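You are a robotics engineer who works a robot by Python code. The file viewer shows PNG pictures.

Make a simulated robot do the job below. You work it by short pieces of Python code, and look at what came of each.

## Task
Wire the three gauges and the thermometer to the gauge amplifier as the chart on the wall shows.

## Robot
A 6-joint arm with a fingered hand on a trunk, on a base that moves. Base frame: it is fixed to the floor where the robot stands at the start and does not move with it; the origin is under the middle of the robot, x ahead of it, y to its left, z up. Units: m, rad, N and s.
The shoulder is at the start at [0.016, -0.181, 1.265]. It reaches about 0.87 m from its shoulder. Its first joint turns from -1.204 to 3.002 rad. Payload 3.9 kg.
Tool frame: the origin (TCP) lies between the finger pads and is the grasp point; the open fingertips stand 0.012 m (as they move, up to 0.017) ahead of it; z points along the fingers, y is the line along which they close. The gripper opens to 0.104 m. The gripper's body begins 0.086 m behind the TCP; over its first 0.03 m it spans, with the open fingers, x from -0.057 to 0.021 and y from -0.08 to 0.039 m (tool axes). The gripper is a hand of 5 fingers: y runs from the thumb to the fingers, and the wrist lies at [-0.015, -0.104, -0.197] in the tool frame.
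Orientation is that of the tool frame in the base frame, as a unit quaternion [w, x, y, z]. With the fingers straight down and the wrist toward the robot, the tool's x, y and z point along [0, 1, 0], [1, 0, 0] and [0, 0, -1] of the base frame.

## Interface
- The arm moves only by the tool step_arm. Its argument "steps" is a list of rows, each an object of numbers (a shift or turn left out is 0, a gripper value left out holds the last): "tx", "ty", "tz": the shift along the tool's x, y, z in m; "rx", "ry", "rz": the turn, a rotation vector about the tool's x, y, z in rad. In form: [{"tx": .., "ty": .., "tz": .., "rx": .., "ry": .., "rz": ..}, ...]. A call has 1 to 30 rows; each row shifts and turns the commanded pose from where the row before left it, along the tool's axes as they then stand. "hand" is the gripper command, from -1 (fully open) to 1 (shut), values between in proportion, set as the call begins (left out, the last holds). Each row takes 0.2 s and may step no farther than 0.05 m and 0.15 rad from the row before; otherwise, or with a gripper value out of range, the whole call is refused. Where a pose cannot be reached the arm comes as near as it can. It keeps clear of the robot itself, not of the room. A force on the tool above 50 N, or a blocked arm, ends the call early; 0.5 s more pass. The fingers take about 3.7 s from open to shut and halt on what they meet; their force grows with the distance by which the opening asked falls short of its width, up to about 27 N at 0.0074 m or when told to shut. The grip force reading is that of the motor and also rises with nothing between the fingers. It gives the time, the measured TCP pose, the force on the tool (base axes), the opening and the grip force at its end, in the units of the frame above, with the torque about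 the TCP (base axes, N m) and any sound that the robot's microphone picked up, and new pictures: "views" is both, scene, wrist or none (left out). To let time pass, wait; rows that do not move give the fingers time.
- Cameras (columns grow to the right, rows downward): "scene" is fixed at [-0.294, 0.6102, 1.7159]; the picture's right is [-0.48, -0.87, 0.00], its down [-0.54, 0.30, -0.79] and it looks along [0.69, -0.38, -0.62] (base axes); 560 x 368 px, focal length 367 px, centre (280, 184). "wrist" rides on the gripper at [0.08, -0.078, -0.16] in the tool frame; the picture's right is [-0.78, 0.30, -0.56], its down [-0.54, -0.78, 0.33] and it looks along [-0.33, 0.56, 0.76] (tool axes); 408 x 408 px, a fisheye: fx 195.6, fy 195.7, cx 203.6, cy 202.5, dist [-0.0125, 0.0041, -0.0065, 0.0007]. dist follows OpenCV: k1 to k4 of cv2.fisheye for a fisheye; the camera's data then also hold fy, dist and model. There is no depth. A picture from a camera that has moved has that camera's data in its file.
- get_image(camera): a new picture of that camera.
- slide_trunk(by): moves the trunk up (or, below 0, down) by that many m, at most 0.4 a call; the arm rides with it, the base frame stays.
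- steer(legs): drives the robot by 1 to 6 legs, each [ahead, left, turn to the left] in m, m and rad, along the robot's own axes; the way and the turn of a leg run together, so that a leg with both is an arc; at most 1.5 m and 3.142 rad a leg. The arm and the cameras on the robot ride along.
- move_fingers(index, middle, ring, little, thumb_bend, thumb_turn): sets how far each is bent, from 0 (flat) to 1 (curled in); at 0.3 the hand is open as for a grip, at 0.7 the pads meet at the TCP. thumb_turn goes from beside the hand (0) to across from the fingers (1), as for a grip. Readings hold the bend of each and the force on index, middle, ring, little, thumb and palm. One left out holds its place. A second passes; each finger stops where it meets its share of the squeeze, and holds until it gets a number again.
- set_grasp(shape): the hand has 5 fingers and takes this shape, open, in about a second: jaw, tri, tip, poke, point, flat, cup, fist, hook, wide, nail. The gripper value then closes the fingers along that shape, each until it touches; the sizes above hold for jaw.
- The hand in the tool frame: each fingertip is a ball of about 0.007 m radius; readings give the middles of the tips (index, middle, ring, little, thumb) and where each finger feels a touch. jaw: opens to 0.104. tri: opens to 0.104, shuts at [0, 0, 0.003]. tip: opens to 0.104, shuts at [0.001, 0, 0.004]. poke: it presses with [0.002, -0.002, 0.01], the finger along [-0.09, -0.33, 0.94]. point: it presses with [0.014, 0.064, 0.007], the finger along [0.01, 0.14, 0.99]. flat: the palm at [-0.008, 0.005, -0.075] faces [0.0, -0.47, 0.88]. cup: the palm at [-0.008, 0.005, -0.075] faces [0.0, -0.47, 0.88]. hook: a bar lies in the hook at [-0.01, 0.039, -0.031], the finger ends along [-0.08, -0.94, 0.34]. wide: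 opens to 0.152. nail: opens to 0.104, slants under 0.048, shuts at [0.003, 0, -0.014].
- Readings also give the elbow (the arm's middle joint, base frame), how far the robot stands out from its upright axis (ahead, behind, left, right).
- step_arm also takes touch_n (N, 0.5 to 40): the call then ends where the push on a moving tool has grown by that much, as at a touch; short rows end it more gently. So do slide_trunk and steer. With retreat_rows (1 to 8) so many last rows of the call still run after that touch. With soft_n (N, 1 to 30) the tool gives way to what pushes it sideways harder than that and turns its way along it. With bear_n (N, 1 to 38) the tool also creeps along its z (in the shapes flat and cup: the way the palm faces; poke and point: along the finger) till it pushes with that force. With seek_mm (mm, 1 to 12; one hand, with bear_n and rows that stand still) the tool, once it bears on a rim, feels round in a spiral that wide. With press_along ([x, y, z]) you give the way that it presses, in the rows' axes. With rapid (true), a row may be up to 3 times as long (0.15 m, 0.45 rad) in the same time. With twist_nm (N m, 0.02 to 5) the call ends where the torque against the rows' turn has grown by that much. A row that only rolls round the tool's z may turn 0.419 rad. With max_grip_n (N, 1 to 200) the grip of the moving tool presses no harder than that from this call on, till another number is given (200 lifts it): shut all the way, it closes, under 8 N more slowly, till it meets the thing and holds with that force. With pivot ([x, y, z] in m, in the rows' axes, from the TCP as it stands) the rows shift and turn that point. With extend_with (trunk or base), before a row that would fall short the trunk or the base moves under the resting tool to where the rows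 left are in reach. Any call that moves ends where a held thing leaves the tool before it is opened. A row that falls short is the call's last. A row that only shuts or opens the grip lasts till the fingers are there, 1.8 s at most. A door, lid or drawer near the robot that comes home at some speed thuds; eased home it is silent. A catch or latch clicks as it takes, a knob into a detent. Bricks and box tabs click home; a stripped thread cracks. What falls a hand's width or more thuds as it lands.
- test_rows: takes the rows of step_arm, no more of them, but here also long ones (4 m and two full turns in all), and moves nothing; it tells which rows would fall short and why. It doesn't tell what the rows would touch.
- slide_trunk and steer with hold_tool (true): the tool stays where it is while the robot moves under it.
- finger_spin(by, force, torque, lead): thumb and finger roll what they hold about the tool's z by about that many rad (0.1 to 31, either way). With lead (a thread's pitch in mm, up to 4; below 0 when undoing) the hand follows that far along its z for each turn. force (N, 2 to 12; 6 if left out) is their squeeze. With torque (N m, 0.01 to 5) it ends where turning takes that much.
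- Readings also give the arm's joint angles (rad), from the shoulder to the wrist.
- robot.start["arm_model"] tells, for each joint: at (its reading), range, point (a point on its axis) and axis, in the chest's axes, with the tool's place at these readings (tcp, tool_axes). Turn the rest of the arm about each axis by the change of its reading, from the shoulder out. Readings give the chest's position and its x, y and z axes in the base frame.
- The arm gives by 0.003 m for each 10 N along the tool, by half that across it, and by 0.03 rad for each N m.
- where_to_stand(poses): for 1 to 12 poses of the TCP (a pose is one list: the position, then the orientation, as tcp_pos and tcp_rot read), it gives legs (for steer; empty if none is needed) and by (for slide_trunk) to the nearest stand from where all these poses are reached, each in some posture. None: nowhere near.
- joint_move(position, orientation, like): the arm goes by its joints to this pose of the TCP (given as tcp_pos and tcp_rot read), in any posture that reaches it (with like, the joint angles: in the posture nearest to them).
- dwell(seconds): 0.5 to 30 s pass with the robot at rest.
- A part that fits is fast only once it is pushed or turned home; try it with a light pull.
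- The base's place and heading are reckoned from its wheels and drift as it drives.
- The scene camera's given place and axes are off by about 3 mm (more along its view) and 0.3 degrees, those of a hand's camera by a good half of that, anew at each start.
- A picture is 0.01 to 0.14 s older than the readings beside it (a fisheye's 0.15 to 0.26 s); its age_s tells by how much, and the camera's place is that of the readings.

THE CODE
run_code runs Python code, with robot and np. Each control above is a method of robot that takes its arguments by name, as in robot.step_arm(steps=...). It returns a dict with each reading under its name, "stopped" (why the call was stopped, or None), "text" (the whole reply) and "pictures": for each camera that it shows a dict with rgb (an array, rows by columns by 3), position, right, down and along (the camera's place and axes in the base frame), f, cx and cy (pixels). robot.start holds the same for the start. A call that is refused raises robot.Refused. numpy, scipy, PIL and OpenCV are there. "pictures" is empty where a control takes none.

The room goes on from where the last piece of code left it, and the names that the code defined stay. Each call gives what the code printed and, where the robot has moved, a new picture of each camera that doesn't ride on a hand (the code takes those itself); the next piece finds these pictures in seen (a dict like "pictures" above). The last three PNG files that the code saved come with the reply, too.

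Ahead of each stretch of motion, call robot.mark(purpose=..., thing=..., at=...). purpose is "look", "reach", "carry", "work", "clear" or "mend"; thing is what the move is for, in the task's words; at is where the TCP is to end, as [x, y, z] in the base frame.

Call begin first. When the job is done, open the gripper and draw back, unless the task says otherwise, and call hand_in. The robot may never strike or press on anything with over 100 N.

Request:
begin()

```text
The code runs in /workdir/runs/start0.
t: 0.0
tcp_pos: [0.4175, -0.4448, 1.2337]
tcp_rot: [-0.001, 0.707, 0.707, 0.0]
force: [0.6, -0.7, -0.3]
wrist_torque: [0.0, 0.0, 0.02]
opening: 0.1035
finger_force: 0.1
shape: jaw
bend: [0.3, 0.3, 0.3, 0.3, 0.3, 0.97]
finger forces: [0.1, 0.0, 0.1, 0.0, 0.1, 0.0]
fingertips: [[0.0054, 0.0588, 0.0027], [-0.0113, 0.0593, 0.0045], [-0.0282, 0.0586, 0.0], [-0.0435, 0.0565, -0.0185], [0.0004, -0.0591, 0.0023]]
joint angles: [0.536, 1.559, 0.0, 2.051, 1.497, -1.461, 0.482]
elbow: [0.0431, -0.5118, 1.2781]
trunk travel left (down, up): [-0.369, 0.089]
robot x, y, heading: [0.0025, -0.0017, 0.004]
stands out: [0.493, 0.284, 0.284, 0.582]
chest position: [-0.0227, -0.0046, 1.2639]
chest axes: [[0.9998, 0.0001, -0.0223], [0.0, 1.0, 0.004], [0.0223, -0.004, 0.9997]]
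at 0 s; pictures: scene
```

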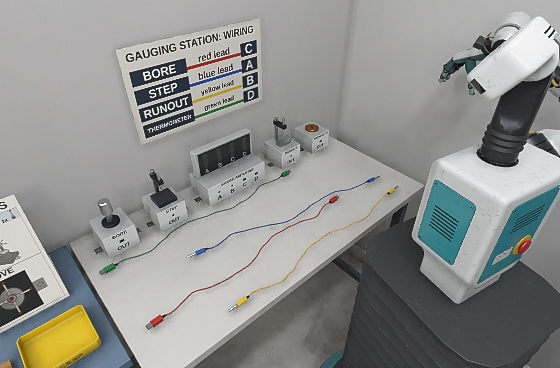

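```python
from PIL import Image
import cv2
print(robot.start.keys())
print(robot.start['arm_model'])
s=robot.get_image(camera='scene'); w=robot.get_image(camera='wrist')
print(s['text']); 
ps=s['pictures']['scene']; pw=w['pictures']['wrist']
print({k:v for k,v in ps.items() if k!='rgb'});print({k:v for k,v in pw.items() if k!='rgb'})
Image.fromarray(ps['rgb']).resize((1680,1104),Image.LANCZOS).save('s.png')
Image.fromarray(pw['rgb']).resize((1224,1224),Image.LANCZOS).save('w.png')
```

```text
dict_keys(['stopped', 'text', 't', 'tcp_pos', 'tcp_rot', 'force', 'wrist_torque', 'opening', 'finger_force', 'shape', 'bend', 'finger forces', 'fingertips', 'joint angles', 'elbow', 'trunk travel left (down, up)', 'robot x, y, heading', 'stands out', 'chest position', 'chest axes', 'pictures', 'arm_model'])
{'at': [0.53599, 1.55945, 0.0, 2.05006, 1.49749, -1.45997, 0.48084], 'range': [[-1.15192, 2.96706], [-0.40143, 2.56563], [0.0, 0.0], [0.03491, 2.51327], [-2.86234, 2.86234], [-2.00713, 2.00713], [-3.00197, 3.00197]], 'point': [[0.0397, -0.1065, 0.0015], [0.0397, -0.1762, 0.0018], [0.0403, -0.2755, 0.0012], [0.0673, -0.5071, 0.0151], [0.153, -0.4887, 0.0662], [0.3321, -0.4479, 0.1783], [0.3661, -0.4482, 0.1351]], 'axis': [[-0.0001, -1.0, 0.004], [-0.8597, -0.002, -0.5109], [0.0, 0.0, 0.0], [-0.5108, -0.0079, 0.8596], [0.7602, 0.4629, 0.456], [0.363, -0.8846, 0.2927], [0.6196, -0.0054, -0.7849]], 'slides': [False, False, False, False, False, False, False], 'tcp': [0.4409, -0.4342, -0.0167], 'tool_axes': [[0.0001, 1.0, -0.0069], [0.9997, 0.0001, 0.0225], [0.0225, -0.0069, -0.9997]]}
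taken
{'position': array([-0.294 ,  0.6102,  1.7159]), 'right': array([-0.4847, -0.8747,  0.    ]), 'down': array([-0.5393,  0.2989, -0.7873]), 'along': array([ 0.6886, -0.3816, -0.6166]), 'f': 367.0, 'cx': 280.0, 'cy': 184.0, 'age_s': 0.021}
{'position': array([ 0.3399, -0.3643,  1.3924]), 'right': array([ 0.2961, -0.7766,  0.5561]), 'down': array([-0.7762, -0.535 , -0.3338]), 'along': array([ 0.5566, -0.3328, -0.7612]), 'f': 195.6, 'cx': 203.6, 'cy': 202.5, 'fy': 195.7, 'dist': array([-0.0125,  0.0041, -0.0065,  0.0007]), 'model': 'fisheye', 'age_s': 0.239}
at 0 s; pictures: s.png, w.png
```

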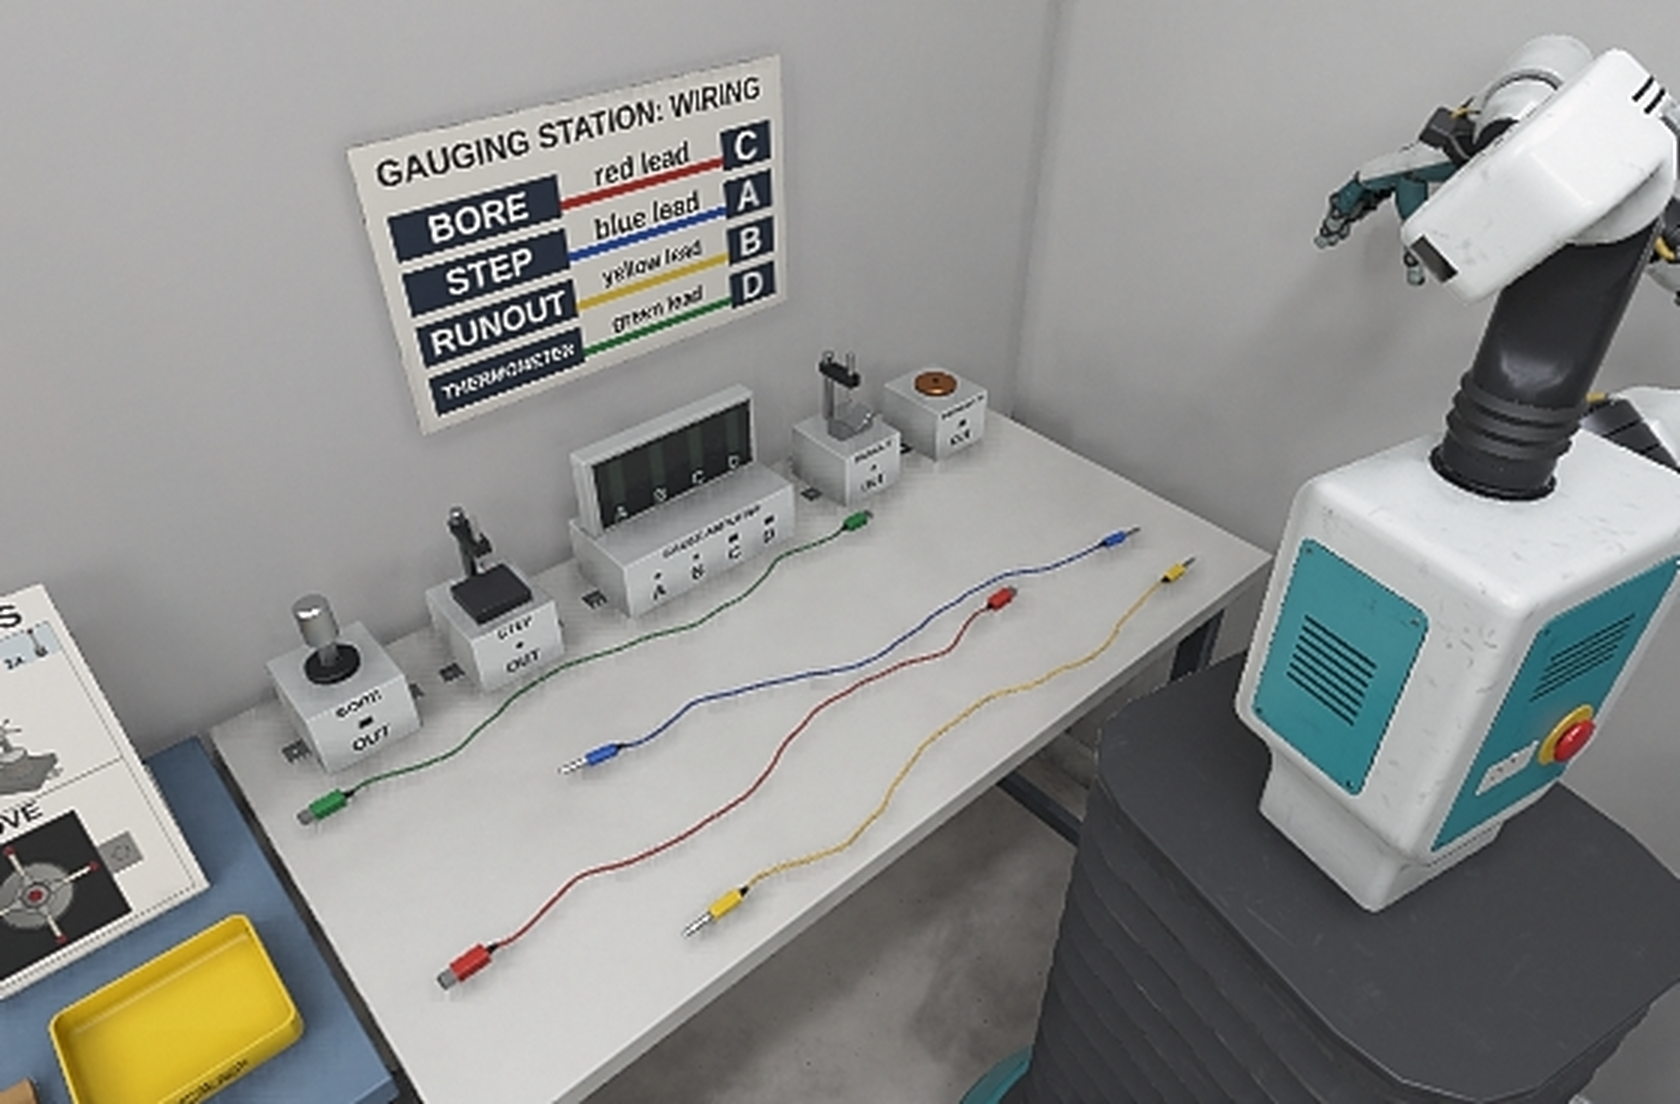

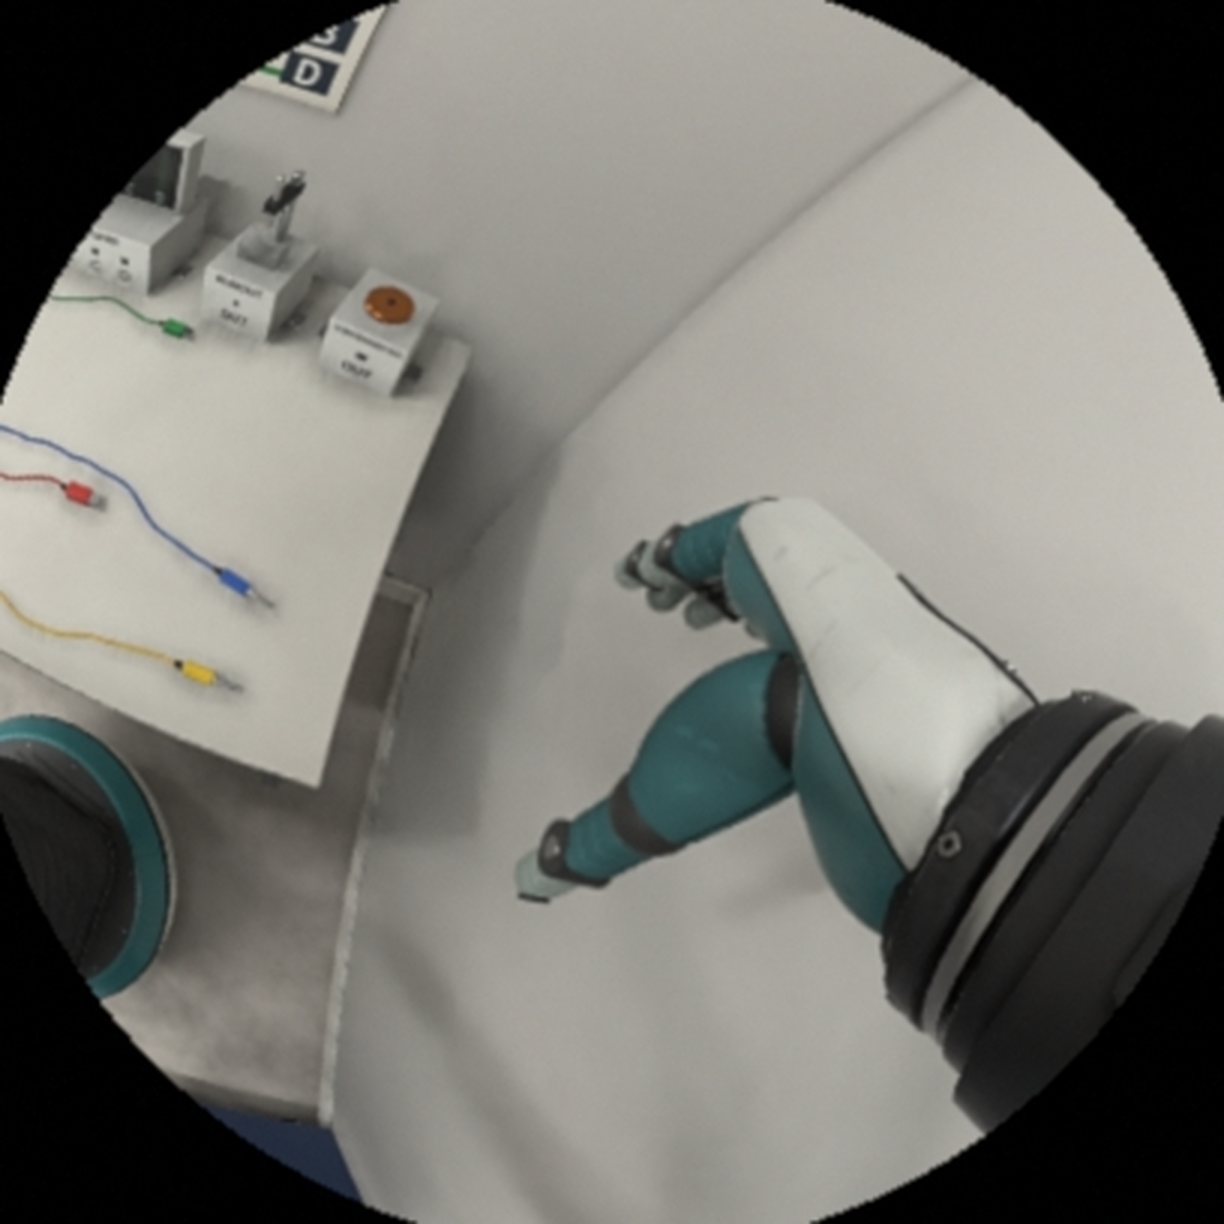

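```python
from scipy.spatial.transform import Rotation as Rot
from PIL import ImageDraw
np.set_printoptions(precision=4,suppress=True,linewidth=150)
def camR(p): 
    M=np.array([p['right'],p['down'],p['along']]).T
    u,_,vt=np.linalg.svd(M); return u@vt
def ray(p,u,v):
    if p.get('model')=='fisheye':
        x=(u-p['cx'])/p['f']; y=(v-p['cy'])/p['fy']; td=np.hypot(x,y); k=p['dist']; t=td
        for i in range(20):
            t-= (t*(1+k[0]*t**2+k[1]*t**4+k[2]*t**6+k[3]*t**8)-td)/(1+3*k[0]*t**2+5*k[1]*t**4+7*k[2]*t**6+9*k[3]*t**8)
        d=np.array([x/td*np.sin(t),y/td*np.sin(t),np.cos(t)])
    else:
        d=np.array([(u-p['cx'])/p['f'],(v-p['cy'])/p['f'],1.]); d/=np.linalg.norm(d)
    return np.array(p['position']),camR(p)@d
def proj(p,X):
    X=np.array(X,float); c=(X-np.array(p['position']))@camR(p)
    if p.get('model')=='fisheye':
        r=np.hypot(c[...,0],c[...,1]); t=np.arctan2(r,c[...,2]); k=p['dist']
        td=t*(1+k[0]*t**2+k[1]*t**4+k[2]*t**6+k[3]*t**8)
        return np.stack([p['cx']+p['f']*td*c[...,0]/r,p['cy']+p['fy']*td*c[...,1]/r],-1)
    return np.stack([p['cx']+p['f']*c[...,0]/c[...,2],p['cy']+p['f']*c[...,1]/c[...,2]],-1)
def onz(p,u,v,z):
    o,d=ray(p,u,v); return o+d*(z-o[2])/d[2]
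def tri(*obs):
    A=np.zeros((3,3));b=np.zeros(3);rs=[ray(*o) for o in obs]
    for o,d in rs:
        M=np.eye(3)-np.outer(d,d);A+=M;b+=M@o
    X=np.linalg.solve(A,b)
    return X,np.array([np.linalg.norm(np.cross(X-o,d)) for o,d in rs])
def zoom(p,u0,v0,u1,v1,k,name,grid=10,pts=None):
    a=p['rgb'] if isinstance(p,dict) else p
    im=Image.fromarray(a).crop((u0,v0,u1,v1)).resize(((u1-u0)*k,(v1-v0)*k),Image.BICUBIC)
    d=ImageDraw.Draw(im)
    if grid:
        for u in range((u0//grid+1)*grid,u1,grid):
            x=(u-u0+.5)*k; d.line([(x,0),(x,8)],fill=(255,0,255)); d.text((x-8,9),str(u),fill=(255,0,255))
            for v in range((v0//grid+1)*grid,v1,grid):
                y=(v-v0+.5)*k; d.ellipse([x-1,y-1,x+1,y+1],fill=(255,0,255))
        for v in range((v0//grid+1)*grid,v1,grid):
            y=(v-v0+.5)*k; d.line([(0,y),(8,y)],fill=(255,0,255)); d.text((10,y-5),str(v),fill=(255,0,255))
    if pts is not None:
        for q in pts:
            x=(q[0]-u0+.5)*k;y=(q[1]-v0+.5)*k; d.ellipse([x-2,y-2,x+2,y+2],fill=(0,255,255))
    if name: im.save(name)
    return im
S0=ps;W0=pw
ims=[robot.get_image(camera='scene')['pictures']['scene']['rgb'].astype(float) for i in range(4)]
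print([np.abs(ims[0]-i).mean() for i in ims])
zoom(S0,80,150,210,290,9,'a.png')
zoom(S0,180,105,340,215,9,'b.png')
zoom(W0,0,40,170,270,6,'c.png')
```

```text
[np.float64(0.0), np.float64(0.7998366330227743), np.float64(0.7995309265010352), np.float64(0.8003251164596273)]
at 0 s; pictures: a.png, b.png, c.png
```

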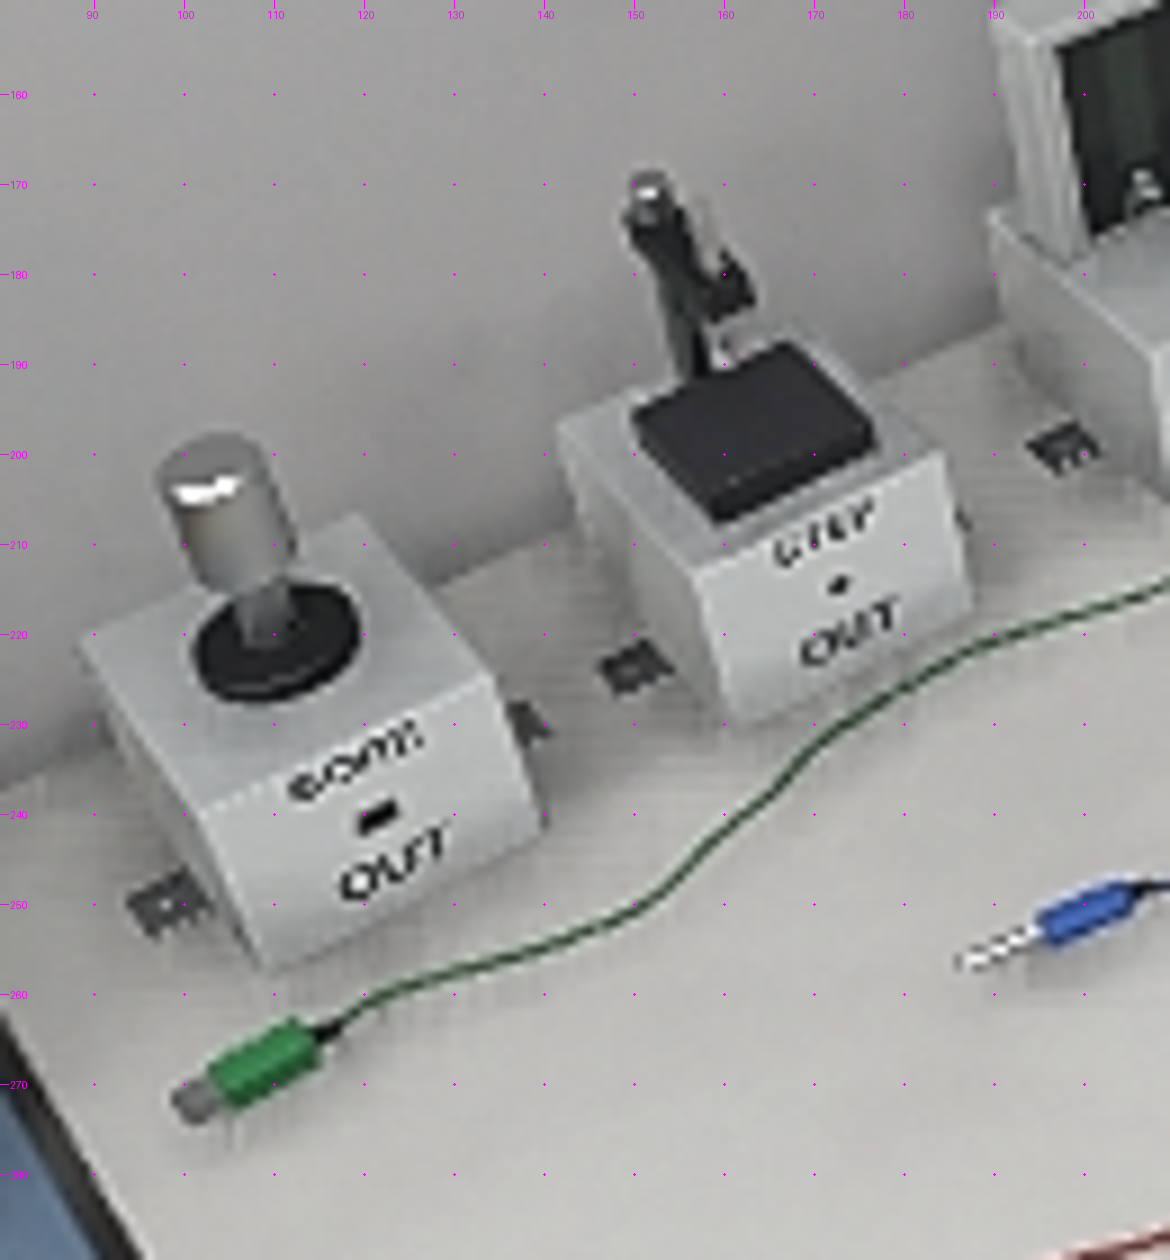

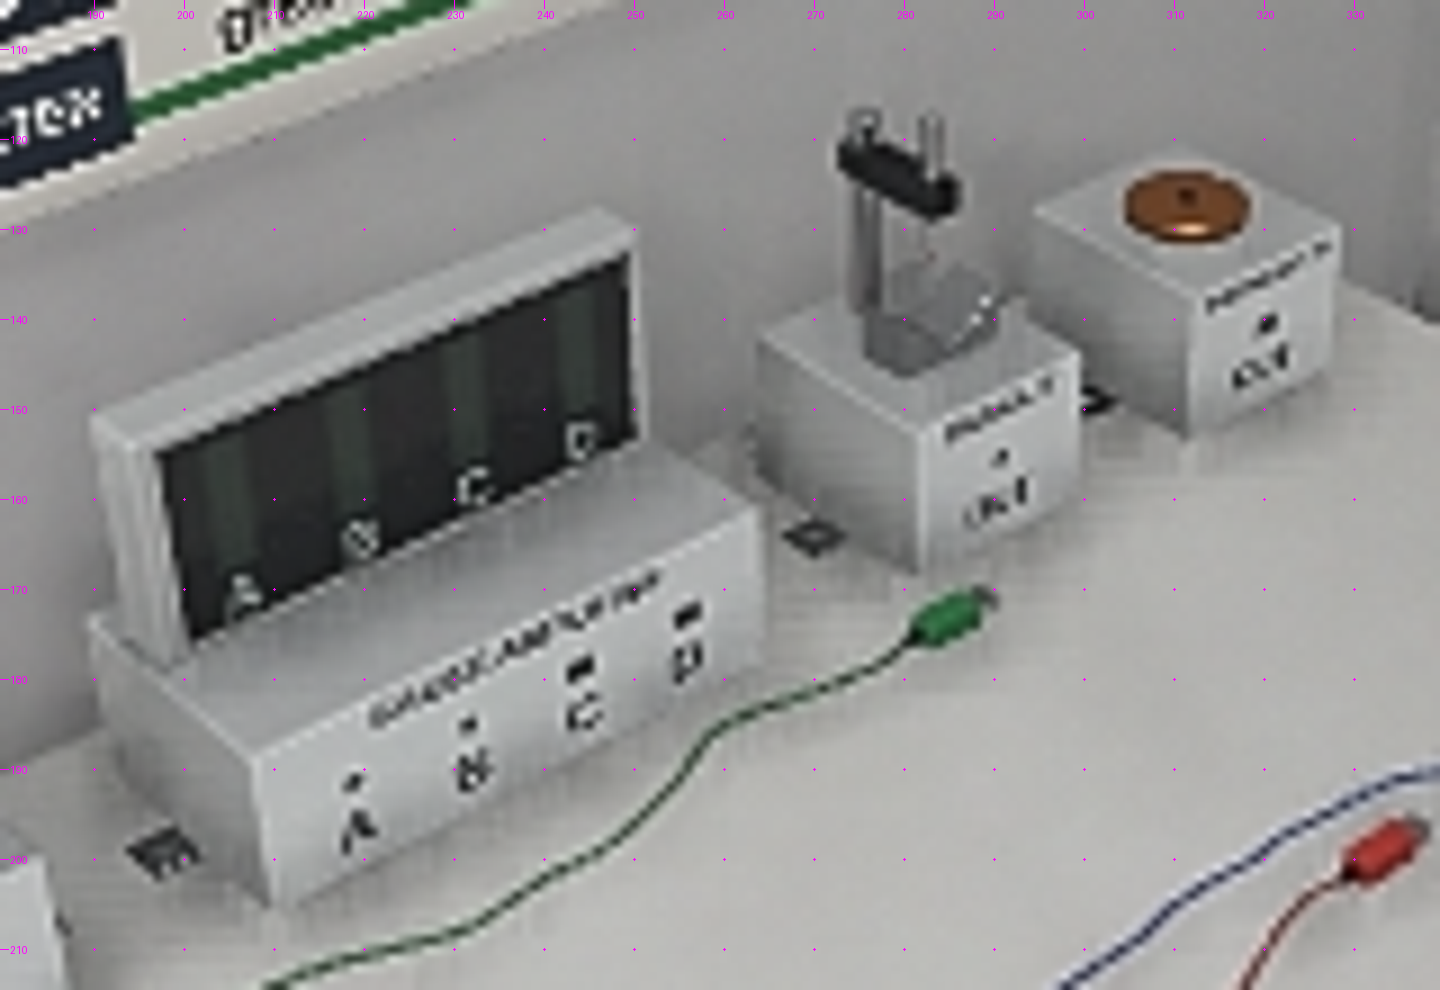

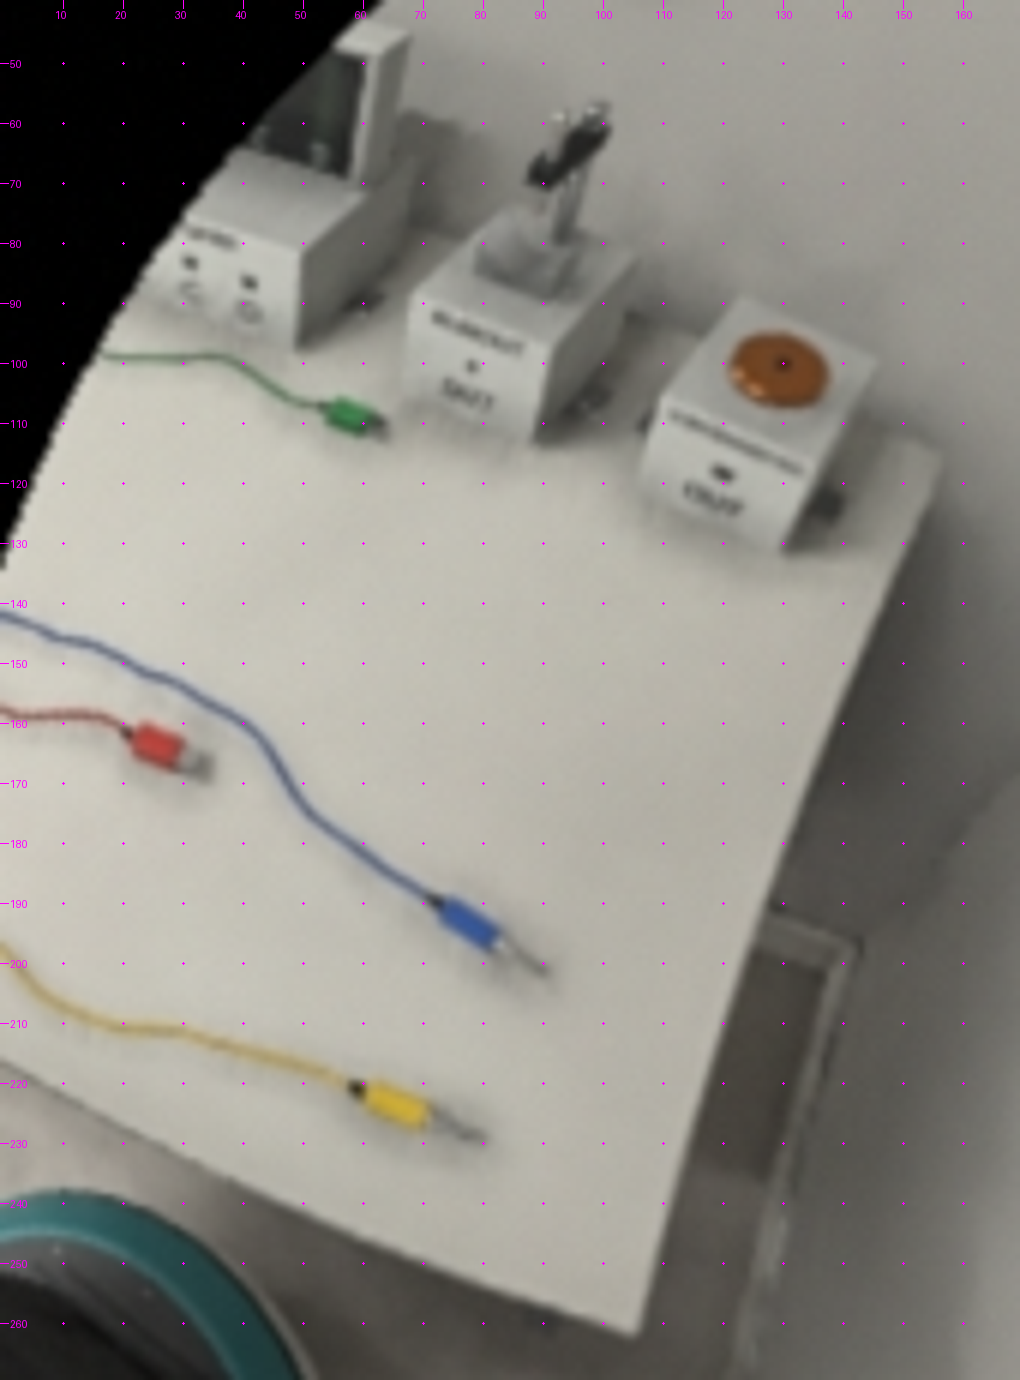

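```python
def avg(cam,n=6):
    ps=[robot.get_image(camera=cam)['pictures'][cam] for i in range(n)]
    p=dict(ps[-1]); a=np.mean([q['rgb'].astype(float) for q in ps],0); p['f32']=a; p['rgb']=np.round(a).astype(np.uint8); return p
S0=avg('scene');W0=avg('wrist')
def darkc(p,u,v,r=3):
    a=p['rgb'].astype(float).mean(2); u=int(round(u));v=int(round(v))
    b=a[v-r:v+r+1,u-r:u+r+1]; bg=np.percentile(b,70); w=np.clip(bg-b-0.15*(bg-b.min()),0,None)
    yy,xx=np.mgrid[v-r:v+r+1,u-r:u+r+1]; return (w*xx).sum()/w.sum(),(w*yy).sum()/w.sum()
def colc(p,u,v,r=9):
    a=p['rgb'].astype(float); u=int(round(u));v=int(round(v))
    b=a[v-r:v+r+1,u-r:u+r+1]; s=(b.max(2)-b.min(2))/(b.max(2)+20); m=(s>0.55*s.max()).astype(np.uint8)
    m=cv2.morphologyEx(m,cv2.MORPH_OPEN,np.ones((3,3),np.uint8))
    yy,xx=np.mgrid[v-r:v+r+1,u-r:u+r+1]; return (m*xx).sum()/m.sum(),(m*yy).sum()/m.sum()
sockS={'BORE':(121.4,240.3),'STEP':(172.7,214.4),'A':(218.7,191.3),'B':(231.6,185),'C':(244,178.7),'D':(256,172.7),'RUNOUT':(290.7,155.3),'THERM':(320.4,140.4)}
sockS={k:darkc(S0,*v,r=3 if k in('BORE',) else 2) for k,v in sockS.items()}; print(sockS)
sockW={'C':(31,83),'D':(41,86.4),'RUNOUT':(78.2,100.5),'THERM':(119.9,118.2)}
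for k,v in sockW.items():
    print(k,tri((S0,*sockS[k]),(W0,*darkc(W0,*v))))
for k,a,b in [('g',(284.7,173.2),(58,108.7)),('r',(333,199),(25.5,163.6)),('b',(371,179.5),(77.5,193.2)),('y',(391,190.5),(65.5,223.5))]:
    print(k,tri((S0,*colc(S0,*a)),(W0,*colc(W0,*b))))
print('corner',tri((S0,423,184.5),(W0,105.5,262)))
print('therm bottom', tri((S0,327.5,145.5),(W0,129.5,131)))
zoom(S0,300,160,440,230,10,'a.png')
zoom(S0,130,235,270,345,10,'b.png')
```

```text
{'BORE': (np.float64(121.45800888609686), np.float64(240.34590423888102)), 'STEP': (np.float64(172.75242086776038), np.float64(214.57818225362234)), 'A': (np.float64(218.82261762722416), np.float64(191.50624059760335)), 'B': (np.float64(231.58906849633678), np.float64(185.1048726596116)), 'C': (np.float64(244.00131616469608), np.float64(178.87432820760304)), 'D': (np.float64(255.8990853688553), np.float64(172.926583375176)), 'RUNOUT': (np.float64(290.80010790396545), np.float64(155.415700026976)), 'THERM': (np.float64(320.3496904491953), np.float64(140.5692145811072))}
C (array([0.7025, 0.2072, 0.9016]), array([0.0022, 0.0022]))
D (array([0.7144, 0.1531, 0.9019]), array([0.0021, 0.0021]))
RUNOUT (array([ 0.7525, -0.0201,  0.9023]), array([0.002, 0.002]))
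THERM (array([ 0.7898, -0.1868,  0.9019]), array([0.0022, 0.0022]))
g (array([0.7037, 0.035 , 0.8651]), array([0.0023, 0.0023]))
r (array([ 0.4852, -0.0387,  0.8646]), array([0.0014, 0.0014]))
b (array([ 0.509 , -0.2361,  0.8684]), array([0.0005, 0.0005]))
y (array([ 0.4215, -0.2548,  0.8666]), array([0.0008, 0.0008]))
corner (array([ 0.3964, -0.3956,  0.8571]), array([0.0039, 0.0039]))
therm bottom (array([ 0.8022, -0.2344,  0.8591]), array([0.0008, 0.0008]))
at 0 s; pictures: a.png, b.png
```

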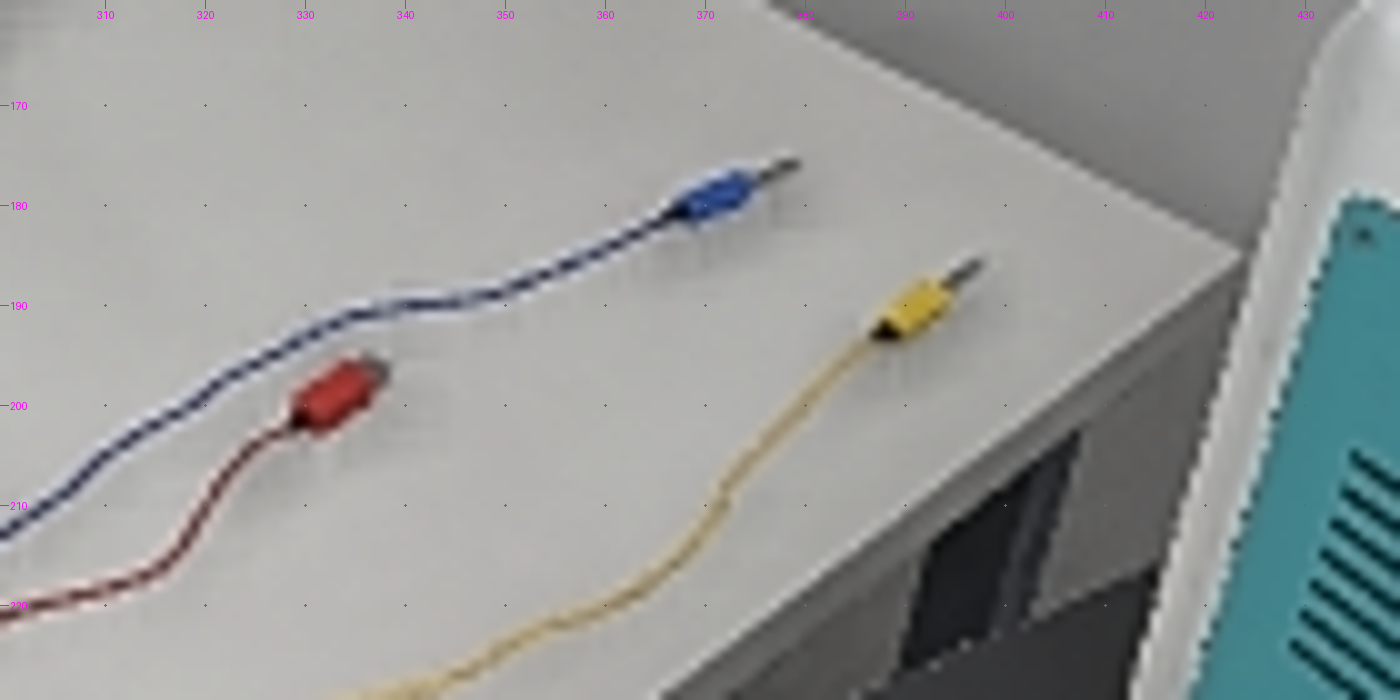

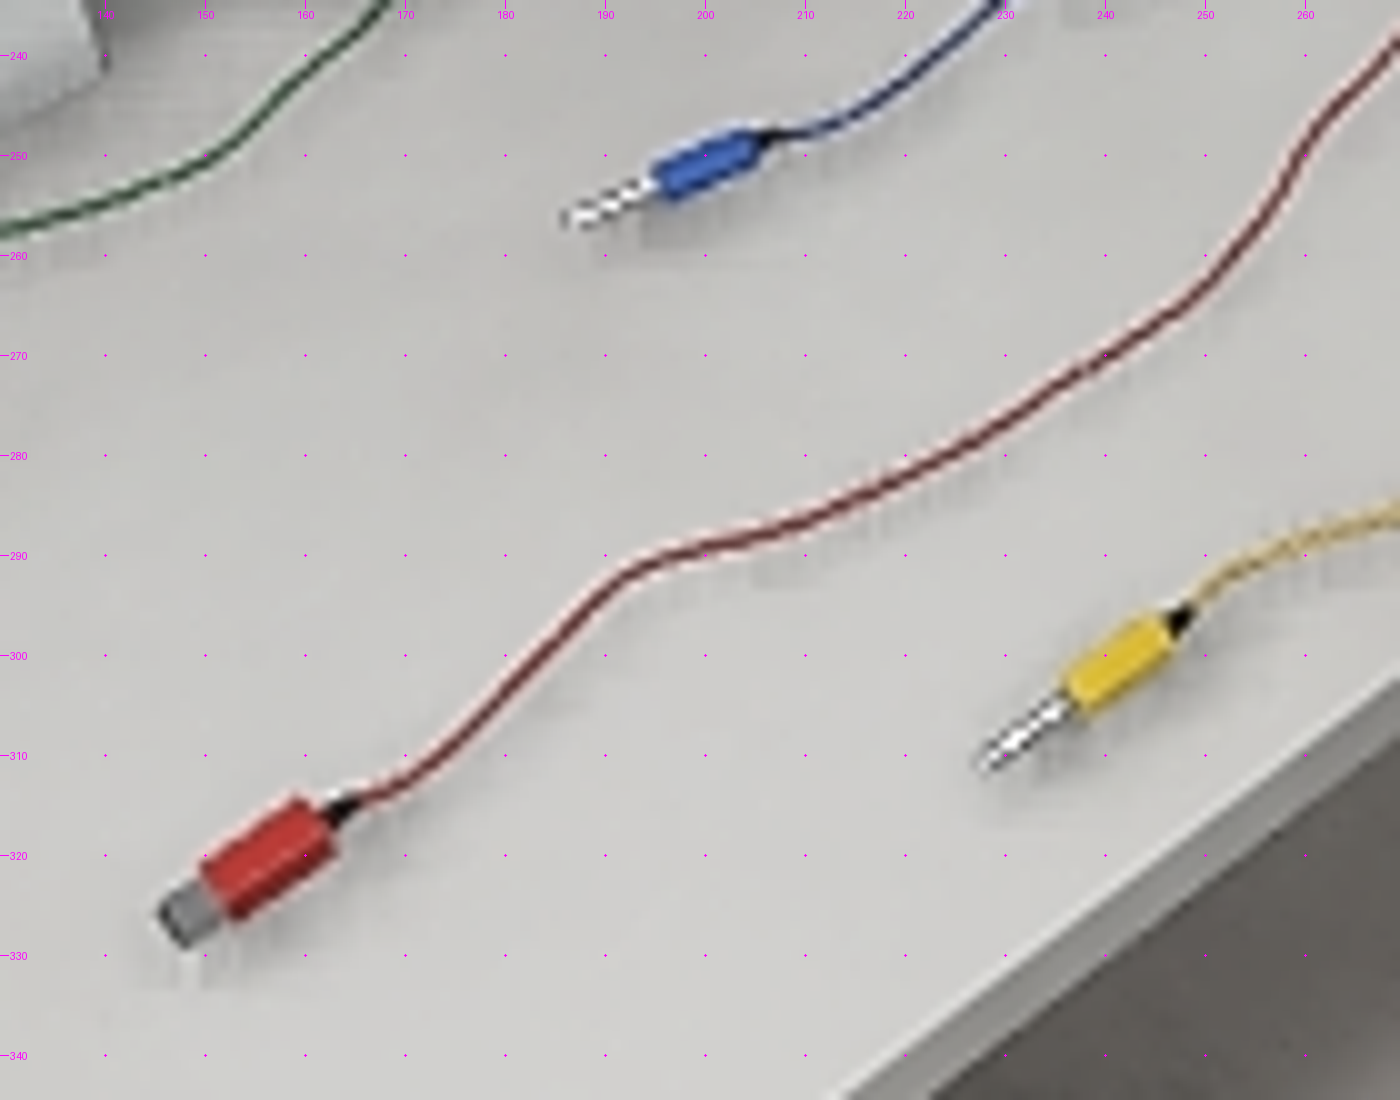

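```python
sock={k:onz(S0,*v,0.902) for k,v in sockS.items()}
for k,v in sock.items(): print(k,v)
def ortho(p,z,x0,x1,y0,y1,res,name,g=0.1,pts=None):
    xs=np.arange(x1,x0,-res); ys=np.arange(y1,y0,-res)
    Y,X=np.meshgrid(ys,xs); P=np.stack([X,Y,np.full_like(X,z)],-1); uv=proj(p,P).astype(np.float32)
    a=cv2.remap(p['rgb'],uv[...,0],uv[...,1],cv2.INTER_CUBIC); im=Image.fromarray(a); d=ImageDraw.Draw(im)
    for x in np.arange(np.ceil(x0/g)*g,x1,g):
        d.text((2,(x1-x)/res-5),'%.3f'%x,fill=(255,0,255))
        for y in np.arange(np.ceil(y0/g)*g,y1,g):
            u=(y1-y)/res;v=(x1-x)/res; d.ellipse([u-1.5,v-1.5,u+1.5,v+1.5],fill=(255,0,255)); d.text((u-12,2),'%.3f'%y,fill=(255,0,255))
    if pts is not None:
        for q in pts:
            u=(y1-q[1])/res;v=(x1-q[0])/res; d.ellipse([u-2,v-2,u+2,v+2],fill=(0,255,255))
    if name: im.save(name)
    return im
ortho(S0,0.865,0.1,1.0,-0.5,0.9,0.001,'a.png')
# plug tips / tails in the scene picture
PL={'gL':((99.5,272.5),(114.5,264.8)),'gR':((289.5,170.5),(281.5,175)),'bL':((186,256.7),(205.3,248.7)),'bR':((379.5,175.7),(367.7,180.3)),
    'rL':((146.3,327.5),(162,316.5)),'rR':((337.8,195.8),(329.7,201.2)),'yL':((227.5,311.3),(246.5,297.3)),'yR':((397.8,185.7),(388.3,192.3))}
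for k,(a,b) in PL.items():
    A=onz(S0,*a,0.865);B=onz(S0,*b,0.865);d=A-B;print(k,A,B,np.linalg.norm(d),np.degrees(np.arctan2(d[1],d[0])))
# box top front edges
for k,a,b in [('BORE',(102,239.5),(133.7,224.5)),('STEP',(157,213),(184,200)),('amp',(208.3,188.3),(263.5,160.7)),('RUN',(281.5,152.3),(299.5,143.7)),('TH',(312,137.5),(328.5,129.3))]:
    A=onz(S0,*a,0.932);B=onz(S0,*b,0.932);d=A-B;print(k,A,B,np.linalg.norm(d),np.degrees(np.arctan2(d[1],d[0]))-90)
```

```text
BORE [0.6057 0.6567 0.902 ]
STEP [0.643  0.4896 0.902 ]
A [0.6816 0.3147 0.902 ]
B [0.6934 0.2613 0.902 ]
C [0.7055 0.207  0.902 ]
D [0.7174 0.1528 0.902 ]
RUNOUT [ 0.756 -0.021  0.902]
THERM [ 0.7931 -0.1877  0.902 ]
gL [0.5469 0.7375 0.865 ] [0.5553 0.6949 0.865 ] 0.043428499703337925 101.19514840476798
gR [0.7137 0.0089 0.865 ] [0.703 0.051 0.865] 0.04342740559970265 -75.79872474604781
bL [0.4835 0.5019 0.865 ] [0.4857 0.4402 0.865 ] 0.06165316115181705 92.0385493522022
bR [ 0.5151 -0.2786  0.865 ] [ 0.5144 -0.2197  0.865 ] 0.05896764683027078 -89.2418621129907
rL [0.3083 0.6598 0.865 ] [0.3197 0.6173 0.865 ] 0.044023369221435314 105.08715369996801
rR [ 0.4946 -0.0655  0.865 ] [ 0.4843 -0.0227  0.865 ] 0.04407997140589326 -76.37721880347557
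yL [0.252  0.4641 0.865 ] [0.2666 0.4028 0.865 ] 0.06293041479488344 103.41504308095466
yR [ 0.4338 -0.2966  0.865 ] [ 0.4214 -0.2388  0.865 ] 0.05913296361675367 -77.87295307023959
BORE [0.6034 0.7038 0.932 ] [0.6223 0.6103 0.932 ] 0.09542223565455611 11.457795755539252
STEP [0.6396 0.5353 0.932 ] [0.6597 0.4419 0.932 ] 0.09558259361251345 12.114510175963247
amp [0.6793 0.3506 0.932 ] [0.7362 0.1104 0.932 ] 0.24688473331116537 13.335832440088396
RUN [0.7537 0.0229 0.932 ] [ 0.7737 -0.0713  0.932 ] 0.09632330718592179 11.97948170107901
TH [ 0.79   -0.1417  0.932 ] [ 0.8129 -0.2404  0.932 ] 0.10134079702508268 13.05652793160742
at 0 s; pictures: a.png
```

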